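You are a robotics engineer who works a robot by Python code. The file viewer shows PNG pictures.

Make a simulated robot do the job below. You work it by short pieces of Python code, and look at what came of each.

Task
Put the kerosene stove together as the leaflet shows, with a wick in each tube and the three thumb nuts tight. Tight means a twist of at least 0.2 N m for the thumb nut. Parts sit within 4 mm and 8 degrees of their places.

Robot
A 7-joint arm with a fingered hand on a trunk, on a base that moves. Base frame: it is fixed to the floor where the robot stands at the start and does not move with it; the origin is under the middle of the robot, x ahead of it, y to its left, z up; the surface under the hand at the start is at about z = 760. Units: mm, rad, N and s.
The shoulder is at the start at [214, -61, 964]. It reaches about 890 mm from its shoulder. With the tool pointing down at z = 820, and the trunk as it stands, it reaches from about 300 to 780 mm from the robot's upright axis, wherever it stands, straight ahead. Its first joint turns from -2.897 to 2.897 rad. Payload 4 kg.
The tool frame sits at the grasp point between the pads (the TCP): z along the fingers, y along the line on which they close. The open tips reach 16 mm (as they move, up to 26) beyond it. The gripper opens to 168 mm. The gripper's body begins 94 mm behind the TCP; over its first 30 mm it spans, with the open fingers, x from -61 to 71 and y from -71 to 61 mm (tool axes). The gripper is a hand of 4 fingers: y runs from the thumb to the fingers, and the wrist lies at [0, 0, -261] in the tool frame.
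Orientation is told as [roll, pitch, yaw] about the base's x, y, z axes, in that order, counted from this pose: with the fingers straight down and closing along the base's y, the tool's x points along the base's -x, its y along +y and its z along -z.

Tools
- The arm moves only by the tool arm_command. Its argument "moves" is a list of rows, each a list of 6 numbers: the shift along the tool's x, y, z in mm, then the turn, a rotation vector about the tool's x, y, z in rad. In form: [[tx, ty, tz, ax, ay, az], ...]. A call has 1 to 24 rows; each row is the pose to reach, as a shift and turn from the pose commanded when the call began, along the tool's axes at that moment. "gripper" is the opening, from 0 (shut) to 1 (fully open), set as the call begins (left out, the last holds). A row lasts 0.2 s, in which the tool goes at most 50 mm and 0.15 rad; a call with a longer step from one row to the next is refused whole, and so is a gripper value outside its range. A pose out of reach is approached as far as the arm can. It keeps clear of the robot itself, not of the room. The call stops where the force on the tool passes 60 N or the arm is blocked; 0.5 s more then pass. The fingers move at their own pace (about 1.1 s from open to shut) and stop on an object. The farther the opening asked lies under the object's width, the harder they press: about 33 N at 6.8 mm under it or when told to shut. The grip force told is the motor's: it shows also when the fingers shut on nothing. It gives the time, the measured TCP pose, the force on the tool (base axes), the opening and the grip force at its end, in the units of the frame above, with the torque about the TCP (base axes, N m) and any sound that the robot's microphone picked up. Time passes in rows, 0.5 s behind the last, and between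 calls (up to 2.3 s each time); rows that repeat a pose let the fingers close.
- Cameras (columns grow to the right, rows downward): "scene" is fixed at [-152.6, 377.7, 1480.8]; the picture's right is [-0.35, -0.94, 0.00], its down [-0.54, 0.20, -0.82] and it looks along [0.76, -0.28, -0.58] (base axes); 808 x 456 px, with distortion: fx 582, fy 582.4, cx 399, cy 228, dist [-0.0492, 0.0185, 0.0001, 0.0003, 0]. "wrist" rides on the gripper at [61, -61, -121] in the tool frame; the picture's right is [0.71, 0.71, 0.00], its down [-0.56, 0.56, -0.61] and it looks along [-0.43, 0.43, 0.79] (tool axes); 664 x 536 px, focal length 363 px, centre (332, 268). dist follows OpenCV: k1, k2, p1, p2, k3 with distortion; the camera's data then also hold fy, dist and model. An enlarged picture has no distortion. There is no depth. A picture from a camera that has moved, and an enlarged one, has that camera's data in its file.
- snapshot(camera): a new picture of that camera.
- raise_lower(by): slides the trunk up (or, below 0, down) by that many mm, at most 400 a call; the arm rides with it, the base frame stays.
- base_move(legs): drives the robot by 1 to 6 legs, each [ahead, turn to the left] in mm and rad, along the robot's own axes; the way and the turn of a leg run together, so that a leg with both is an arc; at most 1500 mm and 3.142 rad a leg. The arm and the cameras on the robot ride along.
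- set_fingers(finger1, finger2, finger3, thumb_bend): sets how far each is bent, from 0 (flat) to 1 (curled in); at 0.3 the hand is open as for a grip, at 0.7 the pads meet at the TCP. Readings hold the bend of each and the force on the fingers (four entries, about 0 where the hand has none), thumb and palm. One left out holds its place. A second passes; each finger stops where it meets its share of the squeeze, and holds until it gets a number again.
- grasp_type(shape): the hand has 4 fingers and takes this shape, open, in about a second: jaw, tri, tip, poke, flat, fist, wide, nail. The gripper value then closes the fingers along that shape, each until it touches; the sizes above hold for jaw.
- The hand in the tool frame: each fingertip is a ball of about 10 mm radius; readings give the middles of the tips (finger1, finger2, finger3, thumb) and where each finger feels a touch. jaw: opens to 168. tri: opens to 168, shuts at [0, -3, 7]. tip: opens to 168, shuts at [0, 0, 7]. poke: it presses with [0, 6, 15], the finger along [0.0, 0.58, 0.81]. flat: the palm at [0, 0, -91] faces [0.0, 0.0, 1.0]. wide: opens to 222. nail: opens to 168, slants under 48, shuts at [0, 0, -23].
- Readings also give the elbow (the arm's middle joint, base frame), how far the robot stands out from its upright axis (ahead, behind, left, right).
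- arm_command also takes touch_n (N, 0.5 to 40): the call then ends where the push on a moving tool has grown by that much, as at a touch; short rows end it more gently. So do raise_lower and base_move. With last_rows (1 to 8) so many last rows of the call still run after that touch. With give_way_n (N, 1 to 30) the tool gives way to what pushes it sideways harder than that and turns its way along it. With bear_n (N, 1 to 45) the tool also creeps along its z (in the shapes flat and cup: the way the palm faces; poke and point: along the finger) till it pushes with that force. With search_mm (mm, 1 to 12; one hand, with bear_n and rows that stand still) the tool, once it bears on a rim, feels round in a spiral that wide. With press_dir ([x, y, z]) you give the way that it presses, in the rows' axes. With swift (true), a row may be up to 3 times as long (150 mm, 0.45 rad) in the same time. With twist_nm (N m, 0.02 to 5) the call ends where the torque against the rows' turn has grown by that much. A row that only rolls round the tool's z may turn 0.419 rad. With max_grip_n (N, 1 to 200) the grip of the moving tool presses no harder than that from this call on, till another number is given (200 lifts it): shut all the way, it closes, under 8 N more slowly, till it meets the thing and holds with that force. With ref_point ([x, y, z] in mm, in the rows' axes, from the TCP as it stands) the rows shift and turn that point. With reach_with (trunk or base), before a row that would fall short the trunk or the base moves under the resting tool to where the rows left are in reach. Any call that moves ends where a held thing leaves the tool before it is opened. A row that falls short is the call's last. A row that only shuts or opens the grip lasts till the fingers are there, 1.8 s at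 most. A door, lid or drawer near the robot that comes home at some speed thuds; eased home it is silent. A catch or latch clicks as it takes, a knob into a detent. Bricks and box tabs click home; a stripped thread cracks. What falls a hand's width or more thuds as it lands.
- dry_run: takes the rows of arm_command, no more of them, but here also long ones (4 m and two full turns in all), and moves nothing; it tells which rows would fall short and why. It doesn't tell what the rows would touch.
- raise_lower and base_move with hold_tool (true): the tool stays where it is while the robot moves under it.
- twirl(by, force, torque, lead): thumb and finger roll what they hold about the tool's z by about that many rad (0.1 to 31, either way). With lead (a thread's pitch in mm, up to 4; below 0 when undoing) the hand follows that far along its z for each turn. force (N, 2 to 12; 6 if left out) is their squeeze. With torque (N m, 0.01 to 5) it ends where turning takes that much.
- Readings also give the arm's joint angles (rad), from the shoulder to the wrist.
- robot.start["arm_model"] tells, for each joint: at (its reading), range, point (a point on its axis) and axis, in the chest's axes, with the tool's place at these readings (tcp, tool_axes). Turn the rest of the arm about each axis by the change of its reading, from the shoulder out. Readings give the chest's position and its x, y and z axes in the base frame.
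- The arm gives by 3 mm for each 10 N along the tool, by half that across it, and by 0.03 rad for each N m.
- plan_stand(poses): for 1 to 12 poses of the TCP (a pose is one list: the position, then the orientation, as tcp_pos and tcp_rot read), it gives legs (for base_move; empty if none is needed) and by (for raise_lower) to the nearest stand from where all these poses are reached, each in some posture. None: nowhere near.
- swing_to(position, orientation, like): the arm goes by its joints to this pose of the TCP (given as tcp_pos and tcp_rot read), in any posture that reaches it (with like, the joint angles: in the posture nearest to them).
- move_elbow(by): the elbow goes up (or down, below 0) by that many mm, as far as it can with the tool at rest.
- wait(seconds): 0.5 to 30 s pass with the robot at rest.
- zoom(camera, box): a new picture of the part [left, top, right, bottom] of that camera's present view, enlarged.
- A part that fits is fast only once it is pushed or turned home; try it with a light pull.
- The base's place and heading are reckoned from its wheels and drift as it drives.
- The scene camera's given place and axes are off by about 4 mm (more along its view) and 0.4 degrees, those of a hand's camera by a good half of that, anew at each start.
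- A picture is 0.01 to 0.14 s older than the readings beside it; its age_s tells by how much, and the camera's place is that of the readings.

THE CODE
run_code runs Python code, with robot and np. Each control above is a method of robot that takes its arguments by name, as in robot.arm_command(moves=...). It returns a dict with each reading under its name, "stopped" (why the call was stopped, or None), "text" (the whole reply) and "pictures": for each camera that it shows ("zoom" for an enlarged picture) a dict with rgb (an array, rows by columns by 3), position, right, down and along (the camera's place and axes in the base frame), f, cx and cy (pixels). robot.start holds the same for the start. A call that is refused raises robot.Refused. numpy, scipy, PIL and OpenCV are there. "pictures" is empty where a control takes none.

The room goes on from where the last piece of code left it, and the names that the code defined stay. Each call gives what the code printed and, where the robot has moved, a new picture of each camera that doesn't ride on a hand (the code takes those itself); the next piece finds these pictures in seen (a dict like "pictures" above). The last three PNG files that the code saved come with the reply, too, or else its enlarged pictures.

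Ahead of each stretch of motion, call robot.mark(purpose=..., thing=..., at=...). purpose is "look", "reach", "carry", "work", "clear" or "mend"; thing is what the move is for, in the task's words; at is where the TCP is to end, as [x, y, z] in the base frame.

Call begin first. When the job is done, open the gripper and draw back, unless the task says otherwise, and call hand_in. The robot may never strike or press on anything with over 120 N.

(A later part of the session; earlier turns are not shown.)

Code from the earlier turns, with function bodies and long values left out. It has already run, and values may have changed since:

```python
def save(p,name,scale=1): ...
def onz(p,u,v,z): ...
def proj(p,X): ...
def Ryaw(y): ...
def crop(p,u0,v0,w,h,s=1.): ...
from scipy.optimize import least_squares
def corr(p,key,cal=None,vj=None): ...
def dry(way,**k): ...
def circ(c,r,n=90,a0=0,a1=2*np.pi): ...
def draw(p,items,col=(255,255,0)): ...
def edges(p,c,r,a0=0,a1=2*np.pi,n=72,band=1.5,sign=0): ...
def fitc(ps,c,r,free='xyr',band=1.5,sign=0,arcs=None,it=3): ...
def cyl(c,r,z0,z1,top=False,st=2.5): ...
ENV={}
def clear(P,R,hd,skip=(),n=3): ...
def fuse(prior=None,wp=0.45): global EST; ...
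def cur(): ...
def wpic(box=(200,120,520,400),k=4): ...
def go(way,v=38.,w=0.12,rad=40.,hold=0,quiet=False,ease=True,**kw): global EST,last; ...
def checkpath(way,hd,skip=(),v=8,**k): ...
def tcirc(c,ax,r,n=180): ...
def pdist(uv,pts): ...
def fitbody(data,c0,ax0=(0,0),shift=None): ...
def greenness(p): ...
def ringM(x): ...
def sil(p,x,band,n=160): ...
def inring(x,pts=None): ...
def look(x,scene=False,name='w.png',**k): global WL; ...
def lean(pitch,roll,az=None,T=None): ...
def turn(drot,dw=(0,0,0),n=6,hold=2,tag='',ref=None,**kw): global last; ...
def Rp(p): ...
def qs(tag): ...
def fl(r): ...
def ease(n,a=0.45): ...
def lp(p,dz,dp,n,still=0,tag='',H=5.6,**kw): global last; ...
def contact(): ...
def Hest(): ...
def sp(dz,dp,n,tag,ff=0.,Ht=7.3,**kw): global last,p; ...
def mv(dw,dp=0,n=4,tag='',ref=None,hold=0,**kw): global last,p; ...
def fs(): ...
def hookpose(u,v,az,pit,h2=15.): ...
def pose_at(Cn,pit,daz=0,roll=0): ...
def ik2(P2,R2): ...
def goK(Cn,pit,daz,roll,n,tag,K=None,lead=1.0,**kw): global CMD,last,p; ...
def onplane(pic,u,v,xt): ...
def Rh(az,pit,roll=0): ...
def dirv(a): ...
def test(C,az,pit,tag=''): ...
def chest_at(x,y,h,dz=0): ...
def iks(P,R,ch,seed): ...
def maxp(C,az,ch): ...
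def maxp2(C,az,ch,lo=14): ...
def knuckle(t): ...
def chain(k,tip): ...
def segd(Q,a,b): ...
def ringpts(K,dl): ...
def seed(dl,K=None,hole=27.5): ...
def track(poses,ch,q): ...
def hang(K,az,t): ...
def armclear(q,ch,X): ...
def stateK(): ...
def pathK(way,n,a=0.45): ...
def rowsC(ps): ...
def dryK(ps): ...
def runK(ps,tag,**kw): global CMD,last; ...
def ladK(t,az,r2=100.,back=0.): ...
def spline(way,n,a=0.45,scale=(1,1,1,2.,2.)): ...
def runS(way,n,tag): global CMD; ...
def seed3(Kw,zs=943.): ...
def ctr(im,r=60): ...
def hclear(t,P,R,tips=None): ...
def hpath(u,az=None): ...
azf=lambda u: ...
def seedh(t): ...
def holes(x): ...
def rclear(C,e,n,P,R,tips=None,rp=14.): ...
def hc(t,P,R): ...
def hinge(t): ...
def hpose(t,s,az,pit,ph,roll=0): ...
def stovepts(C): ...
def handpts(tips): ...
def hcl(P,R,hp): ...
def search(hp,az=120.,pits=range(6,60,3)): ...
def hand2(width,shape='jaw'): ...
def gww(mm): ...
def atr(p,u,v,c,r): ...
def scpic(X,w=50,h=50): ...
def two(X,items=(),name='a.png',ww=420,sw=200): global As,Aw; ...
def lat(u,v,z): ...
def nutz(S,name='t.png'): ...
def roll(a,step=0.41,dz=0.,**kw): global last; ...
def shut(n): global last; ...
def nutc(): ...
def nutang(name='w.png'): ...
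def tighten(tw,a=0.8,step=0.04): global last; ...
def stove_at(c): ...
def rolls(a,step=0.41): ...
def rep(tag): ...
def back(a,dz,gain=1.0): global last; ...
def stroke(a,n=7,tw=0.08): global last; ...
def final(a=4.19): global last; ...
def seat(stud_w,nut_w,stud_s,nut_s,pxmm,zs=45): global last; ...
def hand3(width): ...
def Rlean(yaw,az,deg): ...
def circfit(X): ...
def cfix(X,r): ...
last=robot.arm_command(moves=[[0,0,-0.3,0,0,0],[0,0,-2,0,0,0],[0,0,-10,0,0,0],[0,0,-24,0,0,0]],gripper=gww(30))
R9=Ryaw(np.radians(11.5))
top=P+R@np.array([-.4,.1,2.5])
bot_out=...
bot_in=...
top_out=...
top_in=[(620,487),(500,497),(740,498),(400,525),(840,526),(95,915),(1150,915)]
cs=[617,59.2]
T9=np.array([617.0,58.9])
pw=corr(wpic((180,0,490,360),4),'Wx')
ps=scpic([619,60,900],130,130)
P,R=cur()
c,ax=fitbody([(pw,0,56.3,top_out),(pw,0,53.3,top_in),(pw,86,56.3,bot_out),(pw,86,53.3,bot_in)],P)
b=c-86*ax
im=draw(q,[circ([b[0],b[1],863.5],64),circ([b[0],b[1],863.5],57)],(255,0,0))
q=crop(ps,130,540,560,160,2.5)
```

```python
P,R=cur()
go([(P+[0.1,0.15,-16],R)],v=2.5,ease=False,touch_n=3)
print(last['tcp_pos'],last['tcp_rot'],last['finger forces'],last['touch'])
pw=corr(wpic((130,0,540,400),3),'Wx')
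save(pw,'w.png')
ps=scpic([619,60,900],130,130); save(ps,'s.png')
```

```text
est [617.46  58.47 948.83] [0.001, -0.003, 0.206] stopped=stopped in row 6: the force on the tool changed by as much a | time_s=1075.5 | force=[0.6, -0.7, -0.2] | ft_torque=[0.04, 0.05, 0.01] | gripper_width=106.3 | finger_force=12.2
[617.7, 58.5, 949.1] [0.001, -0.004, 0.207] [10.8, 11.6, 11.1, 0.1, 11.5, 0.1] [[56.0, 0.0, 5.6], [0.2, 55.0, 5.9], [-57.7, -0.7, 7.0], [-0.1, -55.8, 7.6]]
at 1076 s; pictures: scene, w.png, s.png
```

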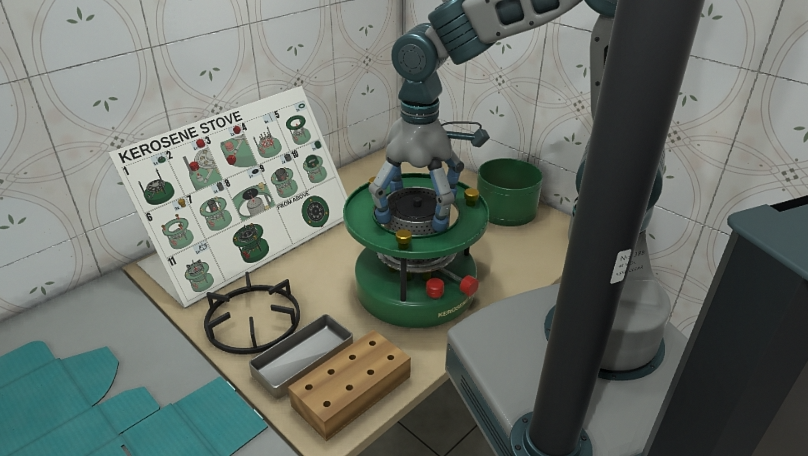

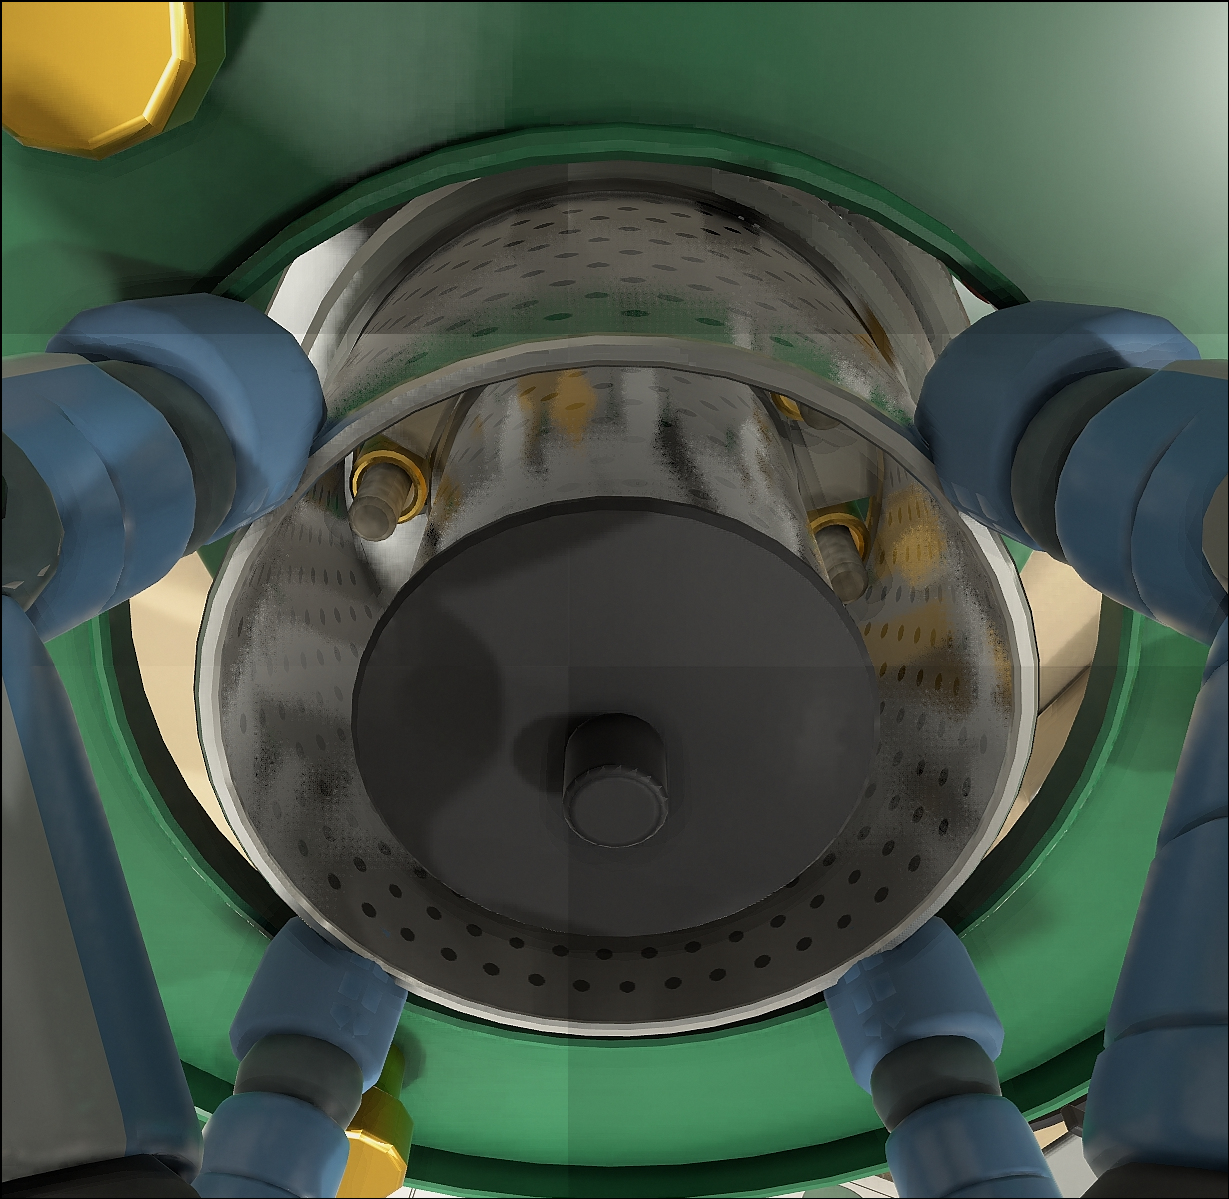

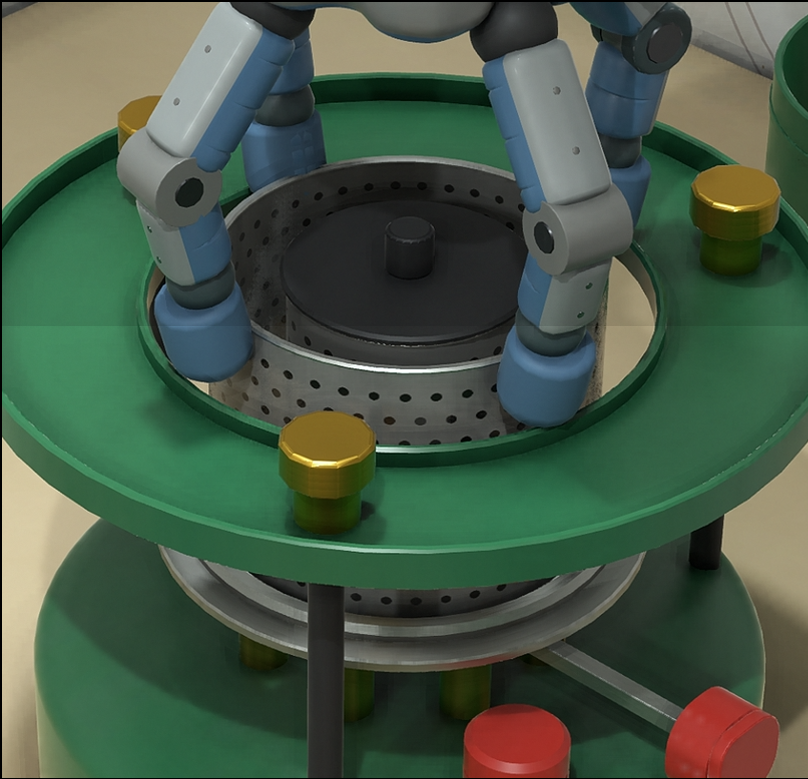

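```python
print(last['text'][:400])
P,R=cur()
print('scene top outer',fitc(ps,[617,61.7,946.5],56.3,'xyz',band=2.5))
print('scene disc',fitc(ps,[617,61.7,944.3],36.5,'xyz',band=2.5))
print('scene top outer z',fitc(ps,[617,61.7,946.5],56.3,'z',band=2.5))
print('scene disc z',fitc(ps,[617,61.7,944.3],36.5,'z',band=2.5))
print('wrist disc',fitc(pw,[616.3,58.5,944.3],36.5,'xyz',band=2))
print('wrist top',fitc(pw,[616.3,58.5,948],56.3,'xyz',band=1.2))
q=crop(ps,130,540,560,160,2.5); save(q,'s.png')
q=corr(wpic((230,40,440,130),6),'Wx'); save(q,'w.png')
```

```text
time_s: 1075.5
tcp_pos: [617.7, 58.5, 949.1]
tcp_rot: [0.001, -0.004, 0.207]
force: [0.6, -0.7, -0.2]
ft_torque: [0.04, 0.05, 0.01]
gripper_width: 106.3
finger_force: 12.2
shape: wide
bend: [0.45, 0.45, 0.44, 0.45]
finger forces: [10.8, 11.6, 11.1, 0.1, 11.5, 0.1]
fingertips: [[61.6, 0.9, 6.1], [0.6, 62.8, 6.0], [-64.7, 0.1, 6.5], [-0.7, -63.0, 5.6]]
touch: [[56.0, 0.0, 5.6], [0.2, 55.0, 5.9], [-5
scene top outer (array([623.43,  57.27, 941.15,  56.3 ]), 0.39, 64)
scene disc (array([603.48,  65.97, 952.8 ,  36.5 ]), 0.26, 70)
scene top outer z (array([617.  ,  61.7 , 946.32,  56.3 ]), 0.62, 61)
scene disc z (array([617.  ,  61.7 , 943.12,  36.5 ]), 0.65, 59)
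wrist disc (array([615.95,  57.86, 944.81,  36.5 ]), 0.1, 72)
wrist top (array([616.55,  58.57, 947.83,  56.3 ]), 0.12, 72)
at 1076 s; pictures: s.png, w.png
```

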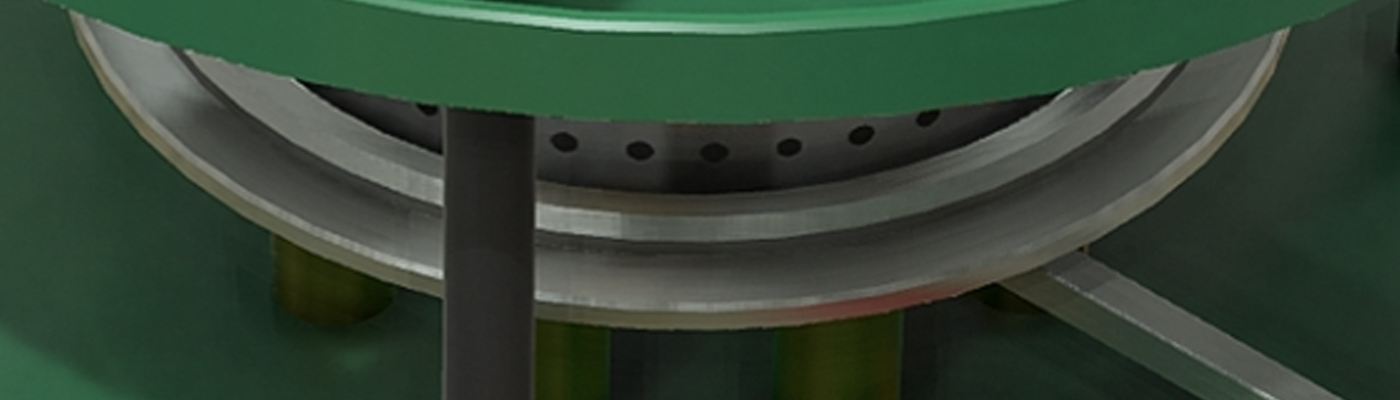

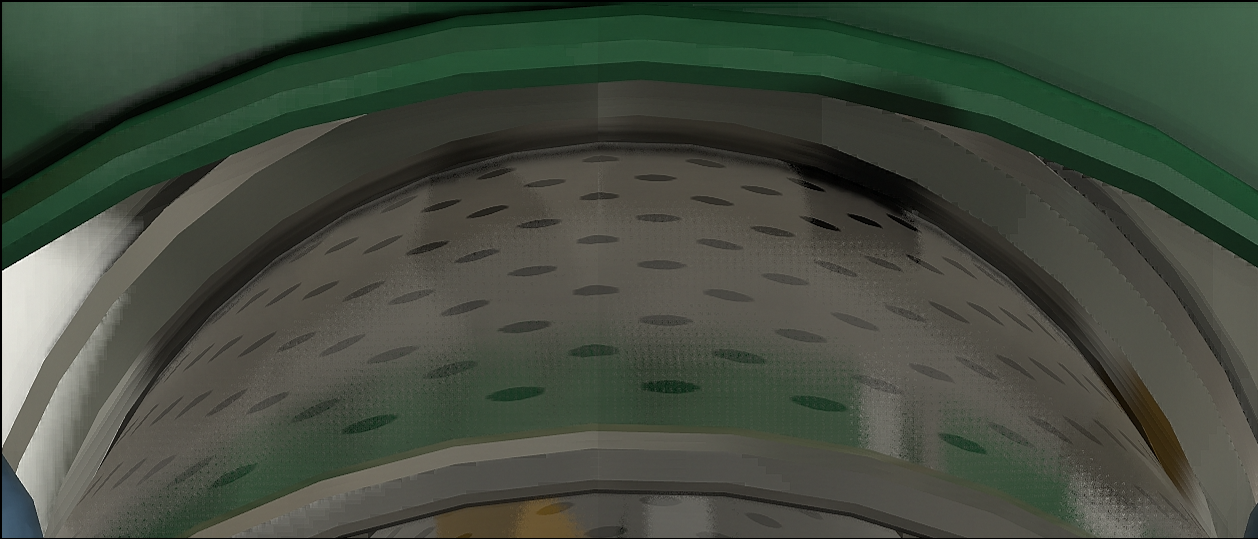

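```python
pd=scpic([801,-231,810],100,100)
D=np.array([801,-231.3,853.])
print(fitc(pd,D+[-2,1.7,0],69.3,'xy',band=3))
im=draw(pd,[circ(D+[-2,1.7,0],69.3),circ([799,-229.6,760.7],69.3)])
save(np.hstack([pd['rgb'],im]),'d.png')
ENV['outer']=cyl([619,60],56.3,860,946)
ENV['drum']=cyl(D,69.3,761,853)
for yaw in (-18.5,-108.5):
    Rd=Ryaw(np.radians(yaw))
    for w in (138,150,160):
        print(yaw,w,clear([801,-231.3,855],Rd,hand3(w),skip=('drum',),n=2))
print(clear([619,60,953],R9,hand3(138),skip=('outer',),n=3),clear([619,60,953],R9,hand3(148),skip=('outer',),n=3))
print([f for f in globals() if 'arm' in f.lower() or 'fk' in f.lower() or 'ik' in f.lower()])
```

```text
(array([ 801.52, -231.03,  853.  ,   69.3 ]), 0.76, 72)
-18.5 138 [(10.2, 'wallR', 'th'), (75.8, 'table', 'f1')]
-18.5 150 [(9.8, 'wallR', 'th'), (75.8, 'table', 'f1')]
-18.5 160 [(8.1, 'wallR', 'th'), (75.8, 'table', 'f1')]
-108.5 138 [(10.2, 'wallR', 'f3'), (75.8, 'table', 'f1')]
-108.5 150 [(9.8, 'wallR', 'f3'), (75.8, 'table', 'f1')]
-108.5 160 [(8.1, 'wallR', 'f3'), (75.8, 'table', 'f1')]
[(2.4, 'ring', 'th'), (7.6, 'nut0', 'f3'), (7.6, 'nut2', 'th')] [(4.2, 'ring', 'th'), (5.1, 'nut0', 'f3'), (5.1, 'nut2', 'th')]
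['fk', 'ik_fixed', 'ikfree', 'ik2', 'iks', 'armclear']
at 1076 s; pictures: d.png
```

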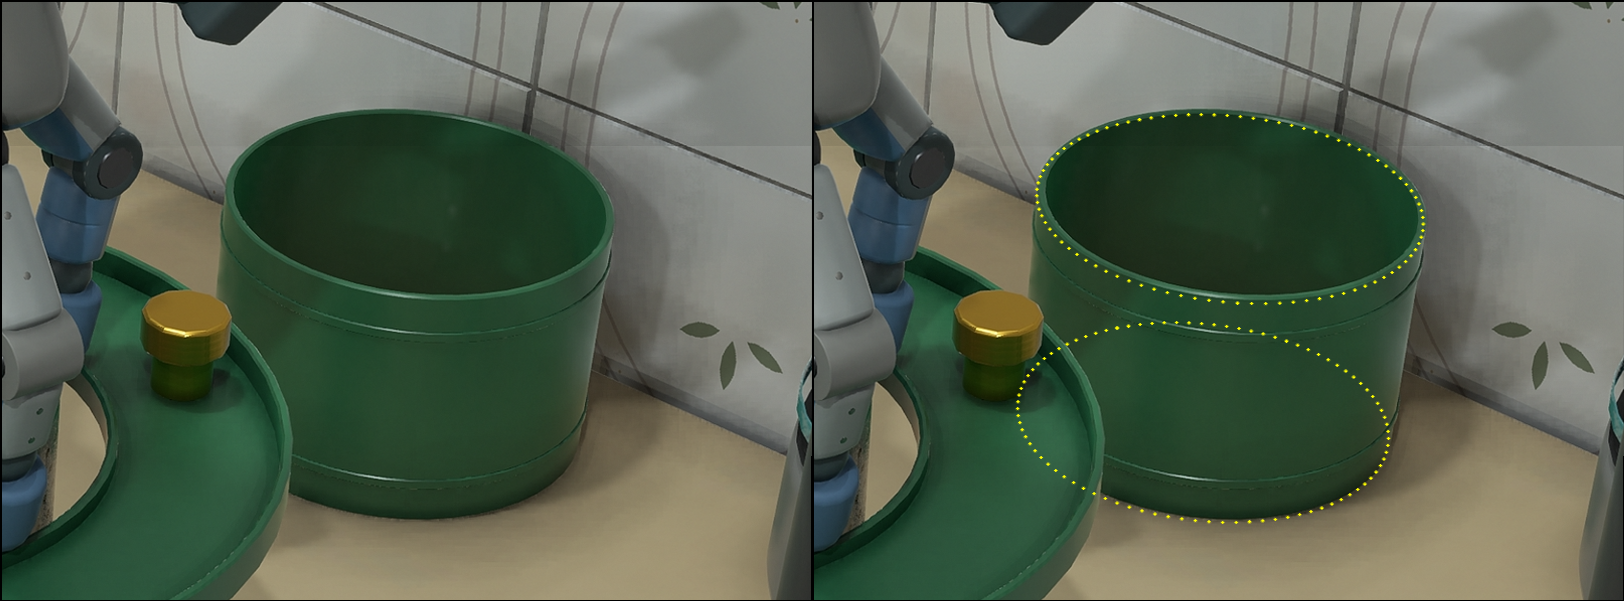

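```python
Rd=Ryaw(np.radians(-18.5))
P,R=cur()
way=[(P+[0,0,45],R),(np.array([700,-70,990.]),Ryaw(np.radians(-3))),(np.array([801,-230,935.]),Rd),(np.array([802,-232,885.]),Rd)]
checkpath(way,hand3(156),skip=('outer','table'))
dry(way+[(np.array([802,-232,853.]),Rd)])
print(last['joint angles'],last['elbow'])
```

```text
clearance {'nut2': (1.9, 'th', [617.0, 58.0, 957.0]), 'nut0': (4.8, 'f3', [617.0, 58.0, 957.0]), 'ring': (9.0, 'f3', [617.0, 58.0, 957.0]), 'post2': (12.5, 'th', [617.0, 58.0, 957.0]), 'wallR': (8.3, 'th', [802.0, -232.0, 885.0])}
every row is in reach
[0.607, -1.405, 0.054, 2.126, 0.003, 0.958, -0.958] [442.5, -128.7, 1343.6]
at 1076 s; pictures: scene
```

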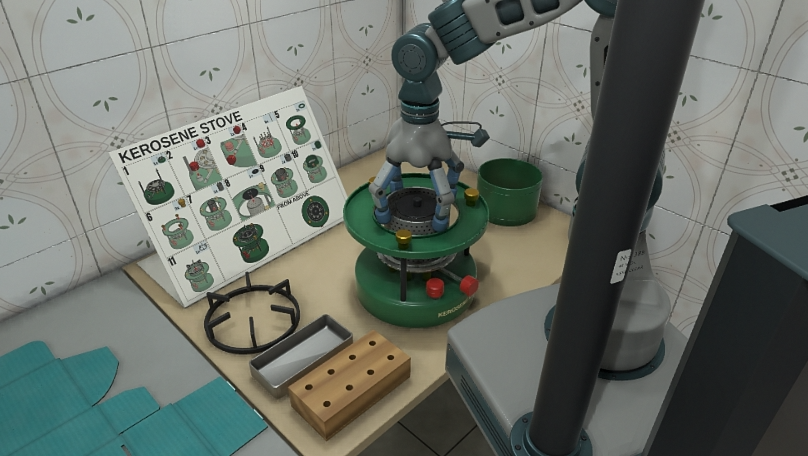

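```python
P,R=cur()
robot.mark(purpose='clear',thing='outer perforated cylinder',at=list(P+[0,0,36]))
last=robot.arm_command(moves=[[0]*6,[0]*6,[0,0,-2,0,0,0],[0,0,-8,0,0,0],[0,0,-20,0,0,0],[0,0,-36,0,0,0]],gripper=gww(120))
print(last['stopped'],last['force'],last['gripper_width'],last['finger forces'])
EST=(P+[0,0,36],R); fuse(EST[0])
pw9=corr(wpic((130,0,540,400),3),'Wx'); save(pw9,'w9.png')
P,R=cur()
way=[(P+[3,-5,18],R),(np.array([700,-70,1000.]),Ryaw(np.radians(-3))),(np.array([799,-227,945.]),Rd),(np.array([801,-230.5,890.]),Rd)]
checkpath(way,hand3(156),skip=('table',))
robot.mark(purpose='reach',thing='green drum',at=[802,-232,854])
go(way,v=32,w=0.1,gripper=gww(156))
print(last['gripper_width'],last['fingertips'],last['joint angles'])
pw=corr(wpic((110,0,560,420),3),'Wx'); save(pw,'w.png')
ps=scpic([619,60,900],130,130); save(ps,'s.png')
```

```text
None [0.9, -0.5, 0.0] 120.6 [0.0, 0.0, 0.0, 0.1, 0.0, 0.0]
clearance {'wallR': (10.0, 'th', [801.0, -230.0, 890.0])}
est [ 801.2  -230.67  890.67] [0.002, -0.002, -0.323] stopped=None | time_s=1081.7 | force=[0.0, -0.1, -1.1] | ft_torque=[-0.03, 0.04, -0.02] | gripper_width=155.9 | finger_force=0.1
155.9 [[86.4, 0.7, 7.5], [-0.4, 87.8, 6.0], [-88.3, 0.5, 7.1], [-0.2, -86.2, 7.4]] [0.883, -0.785, 0.555, 1.628, -0.003, 0.955, -1.319]
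at 1082 s; pictures: scene, w9.png, w.png, s.png
```

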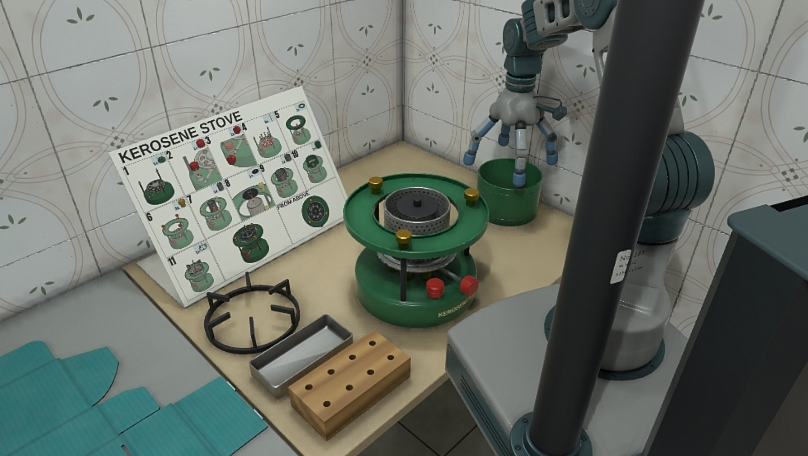

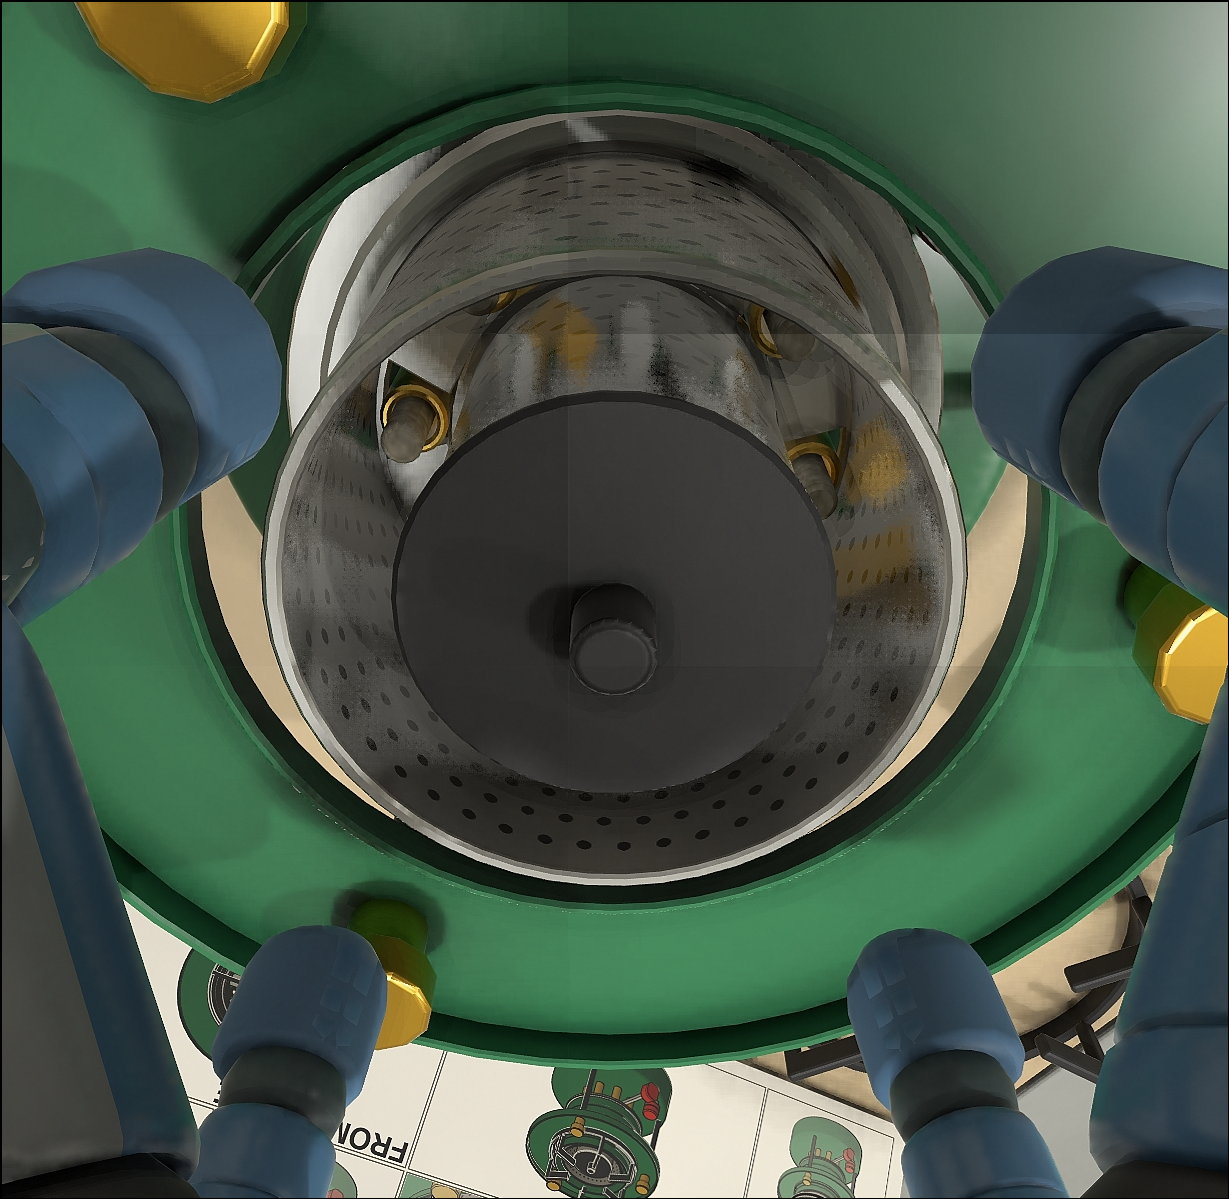

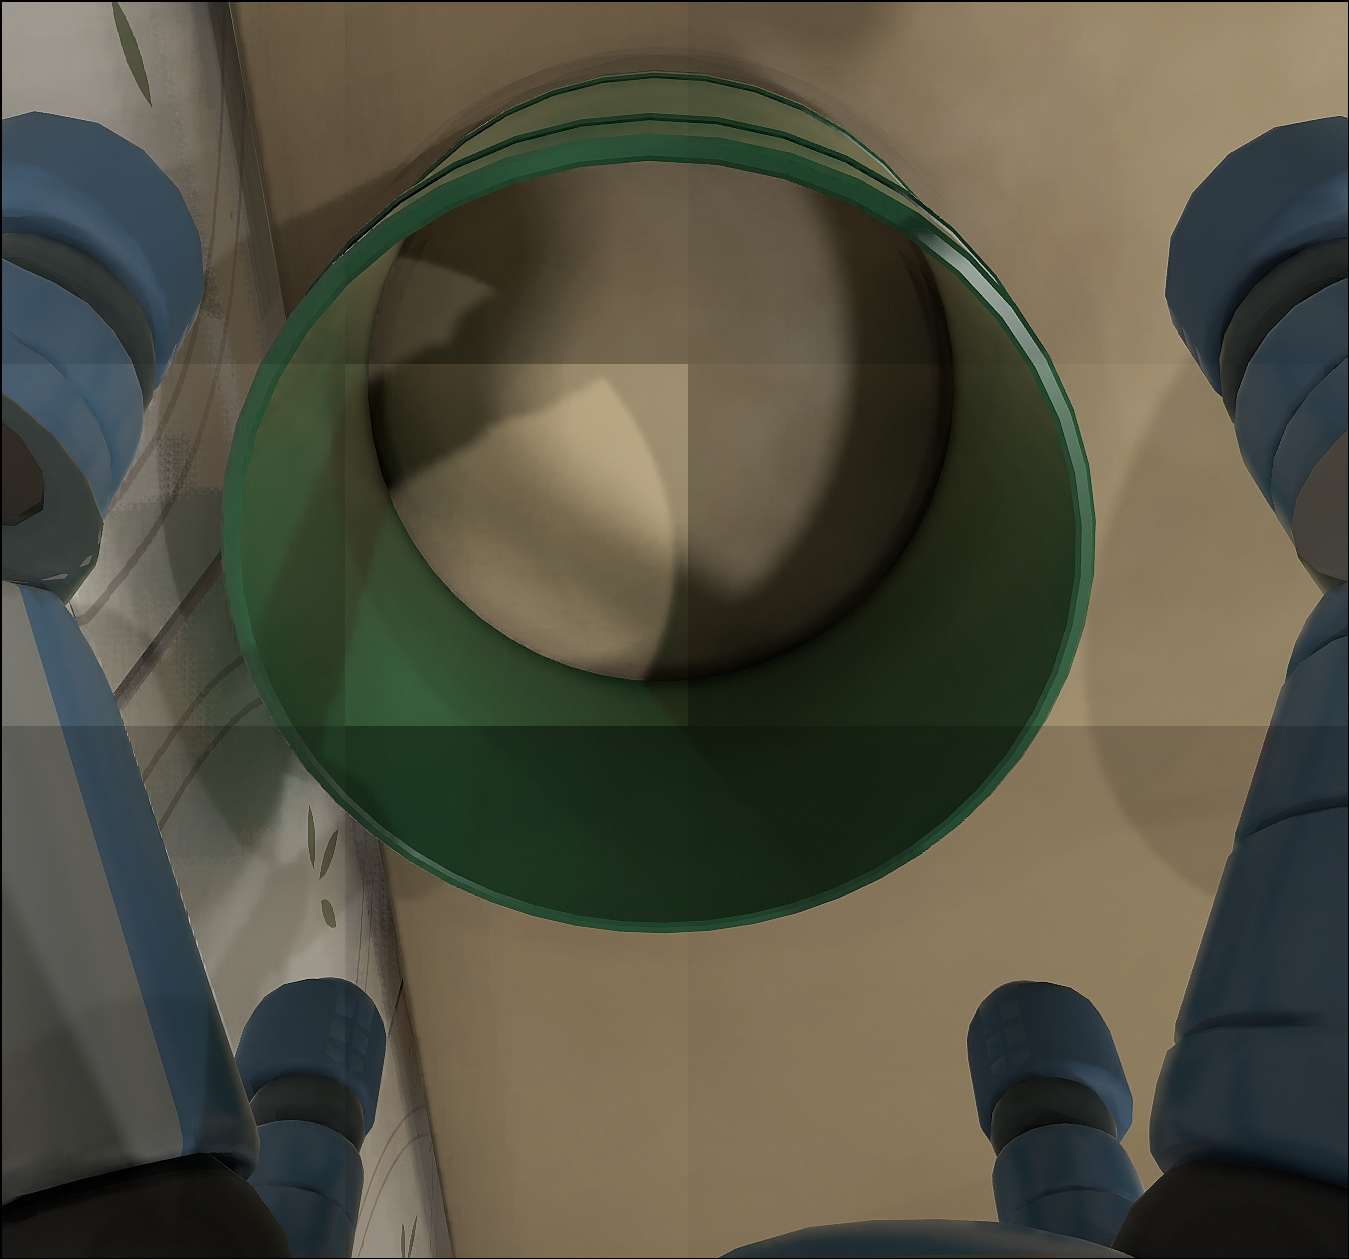

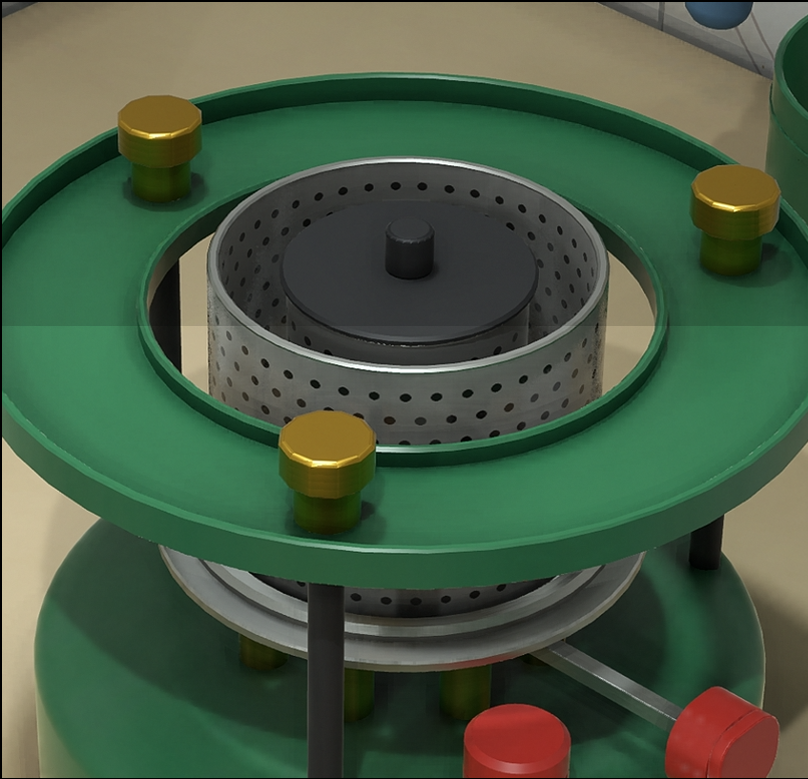

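```python
def fittilt(p,c,r,band=1.2):
    x=np.array([*c,0,0.])
    pts=edges(p,np.array(c),r,0,2*np.pi,n=120,band=band)
    def res(x):
        ax=np.array([x[3],x[4],1.]); ax/=np.linalg.norm(ax)
        return pdist(proj(p,tcirc(x[:3],ax,r,720)),pts)*np.linalg.norm(x[:3]-p['position'])/p['f']
    s=least_squares(res,x,loss='cauchy',f_scale=.15); return s.x.round(3).tolist(),np.median(np.abs(s.fun)).round(2)
a=fitc(pw9,[616.5,58.5,947.5],56.3,'xyz',band=1.2); print('outer',a, fittilt(pw9,a[0][:3],56.3,.7))
a=fitc(pw9,[616.5,58.5,944.5],36.5,'xyz',band=1.5); print('disc',a)
print('rib',fitc(pw9,[616.5,58.5,863.5],64,'xy',band=1.5,arcs=[(np.radians(150),np.radians(325))]))
print('ring lip',fitc(pw9,[616.5,58.5,932.4],75.3,'xy',band=1.5))
print('drum top',fitc(pw,[803,-232,853],69.3,'xyz',band=3), fitc(pw,[803,-232,853],69.3,'xyr',band=3))
print('drum bottom in',fitc(pw,[803,-232,760.7],65.8,'xyr',band=3,arcs=[(np.radians(-80),np.radians(130))]))
d=fitc(pw,[803,-232,853],69.3,'xyz',band=3)[0]
save(draw(pw,[circ(d[:3],69.3),circ(d[:3],65.8),circ([d[0],d[1],760.7],65.8)]),'w.png')
```

```text
outer (array([617.18,  58.02, 947.92,  56.3 ]), 0.07, 72) ([617.199, 58.003, 947.99, 0.001, 0.001], np.float64(0.06))
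disc (array([616.74,  57.45, 944.98,  36.5 ]), 0.1, 72)
rib (array([616.2 ,  58.17, 863.5 ,  64.  ]), 0.18, 72)
ring lip (array([617.07,  58.87, 932.4 ,  75.3 ]), 0.39, 70)
drum top (array([ 800.91, -232.91,  852.89,   69.3 ]), 0.08, 71) (array([ 800.85, -232.94,  853.  ,   69.25]), 0.08, 71)
drum bottom in (array([ 801.33, -232.98,  760.7 ,   66.46]), 0.05, 72)
at 1082 s; pictures: w.png
```

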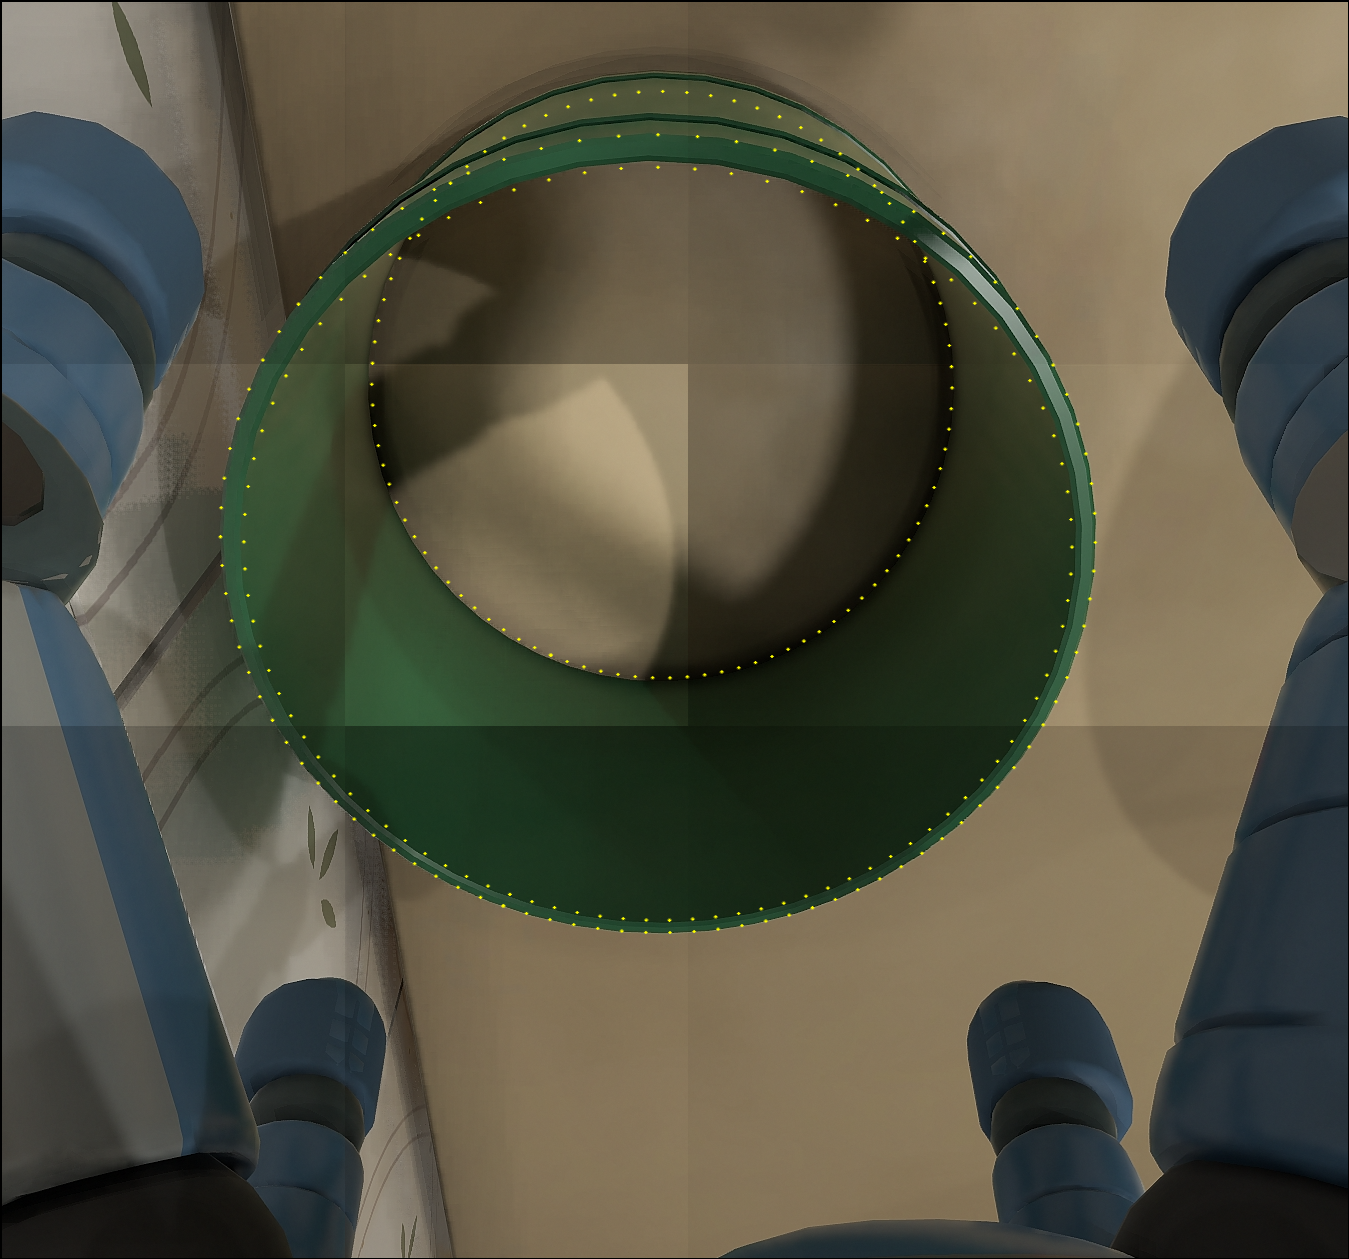

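```python
go([(np.array([801.3,-233.1,870.]),Rd),(np.array([801.3,-233.1,853.6]),Rd)],v=7,ease=False,touch_n=4)
if not last['stopped']:
    shut(14); fuse(EST[0])
print(EST[0],last['tcp_pos'],last['finger forces'],nutc())
pw=corr(wpic((110,0,560,440),3),'Wx'); save(pw,'w.png')
pd=scpic([801,-231,830],110,110); save(pd,'s.png')
```

```text
est [ 800.3  -232.9   853.23] [0.002, -0.003, -0.323] stopped=None | time_s=1083.6 | force=[-0.4, 0.0, 0.4] | ft_torque=[0.01, 0.04, 0.0] | gripper_width=155.9 | finger_force=0.1
shut 1085.0 135.7 [10.4, 10.8, 11.4, 0.0, 12.3, 0.0] [[66.8, -0.8, 6.3], [-1.5, 69.5, 4.6], [-73.0, 1.5, 3.2], [-0.7, -71.4, 4.5]] [-0.4, -0.4, 1.0]
[ 799.77 -232.83  853.19] [799.4, -232.9, 852.4] [10.4, 10.8, 11.4, 0.0, 12.3, 0.0] [-3.1000000000000014, -0.9500000000000028, 0.0]
at 1085 s; pictures: scene, w.png, s.png
```

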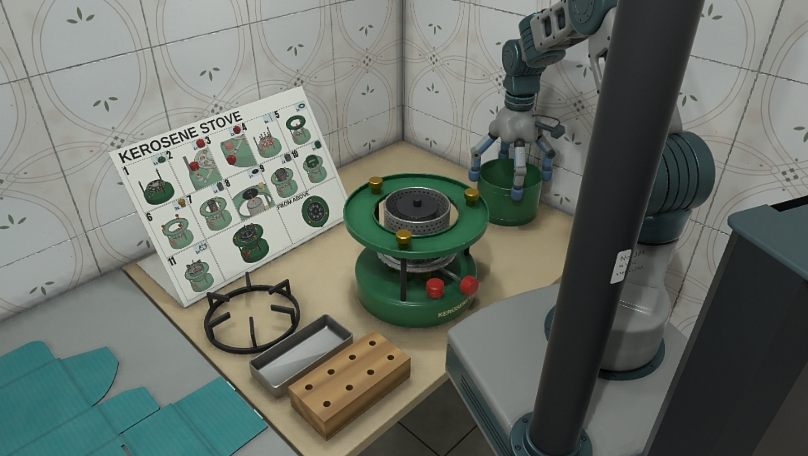

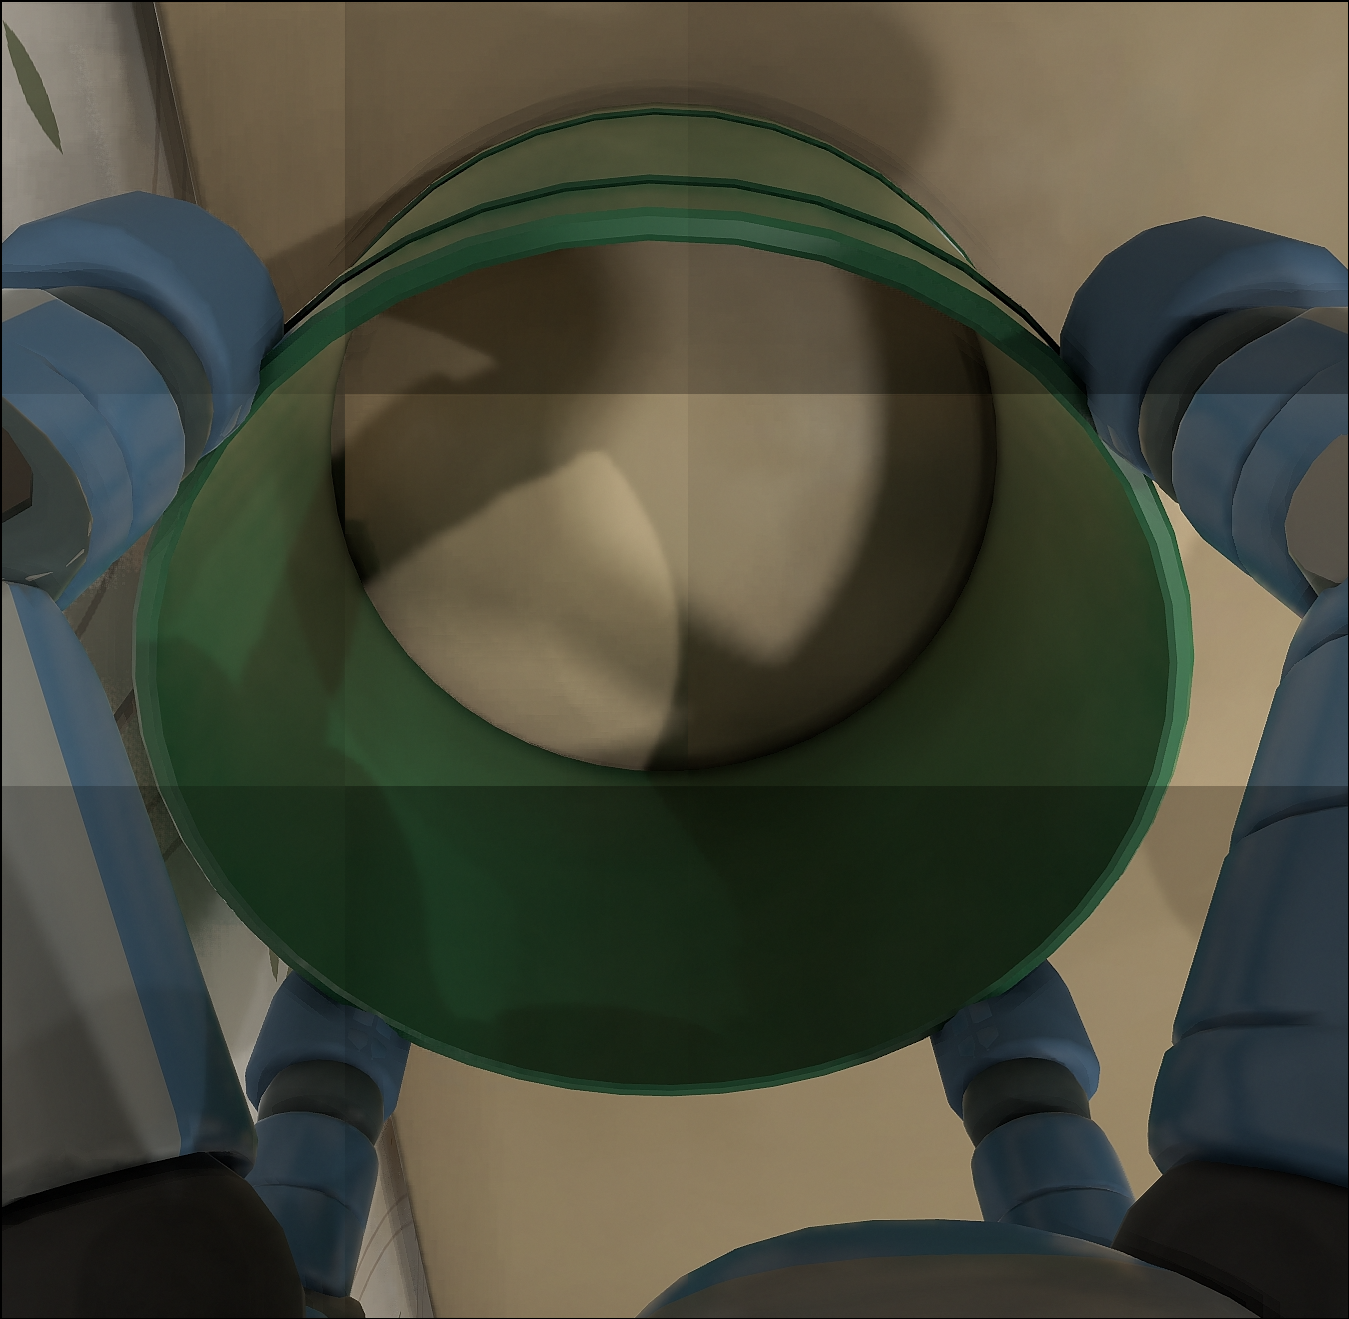

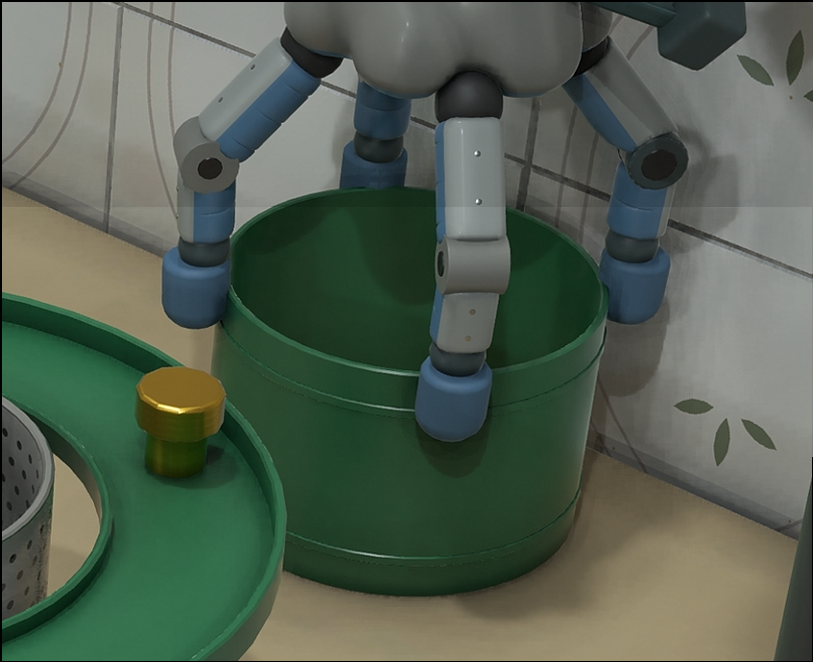

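```python
P,R=cur()
a=fitc(pw,[801,-232.9,853],69.3,'xyz',band=2)[0]; b=fitc(pw,[801,-232.9,760.7],66.46,'xy',band=2,arcs=[(np.radians(-80),np.radians(130))])[0]
dt=R.T@(a[:3]-P); db=R.T@(b[:3]-P); print(a,b,dt,db)
held=[('held',[70*np.cos(t)+db[0],70*np.sin(t)+db[1],z],0.5) for t in np.arange(30)*np.pi/15 for z in (0,45,93)]
tgt=np.array([617.0,58.8,0])-R9@np.array([db[0],db[1],0])
way=[(P+[-2,5,120],R),(np.array([P[0]-25,P[1]+45,1070.]),Ryaw(np.radians(-12))),(np.array([tgt[0],tgt[1],1070.]),R9),(np.array([tgt[0],tgt[1],1056.]),R9)]
checkpath(way,hand3(138)+held,skip=('drum','table'))
dry(way)
print(tgt)
```

```text
[ 800.57 -233.51  854.14   69.3 ] [ 801.87 -233.23  760.7    66.46] [-0.98 -0.39 -0.95] [-1.86 -0.07 92.49]
clearance {'wallR': (9.7, 'th', [800.0, -232.0, 861.0])}
every row is in reach
[615.17  58.49   0.  ]
at 1085 s; pictures: scene
```

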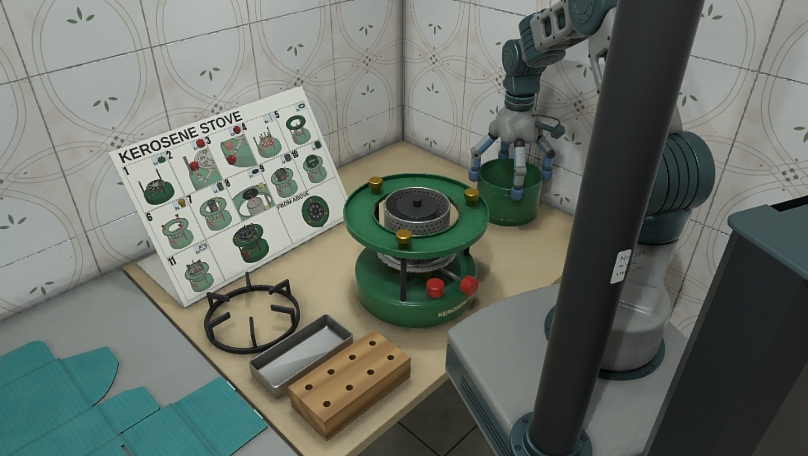

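```python
way=[(P+[-2,5,120],R),(np.array([P[0]-25,P[1]+45,1072.]),Ryaw(np.radians(-12))),(np.array([tgt[0],tgt[1],1072.]),R9),(np.array([tgt[0],tgt[1],1056.]),R9),(np.array([tgt[0],tgt[1],1036.]),R9)]
checkpath(way,hand3(138)+held,skip=('drum','table'),rad=40)
robot.mark(purpose='carry',thing='green drum',at=[tgt[0],tgt[1],954.])
go(way,v=30,w=0.1,rad=40)
print(last['tcp_pos'],last['tcp_rot'],last['finger forces'],last['touch'])
pw2=corr(wpic((110,0,560,440),3),'Wx'); save(pw2,'w.png')
ps=scpic([619,60,960],130,170); save(ps,'s.png')
```

```text
clearance {'wallR': (9.7, 'th', [800.0, -232.0, 861.0]), 'outer': (10.9, 'held', [615.0, 58.0, 1036.0]), 'ring': (10.1, 'held', [615.0, 58.0, 1036.0])}
est [ 616.47   58.34 1035.75] [-0.003, 0.008, 0.198] stopped=None | time_s=1089.5 | force=[0.5, 0.4, -2.0] | ft_torque=[0.01, -0.02, -0.01] | gripper_width=135.0 | finger_force=14.4
[617.9, 58.0, 1034.9] [-0.004, 0.007, 0.199] [11.8, 13.1, 12.5, 0.0, 14.3, 0.1] [[66.9, -0.8, 5.7], [-1.3, 69.2, 4.6], [-72.7, 1.4, 3.4], [-0.5, -70.0, 5.1]]
at 1090 s; pictures: scene, w.png, s.png
```

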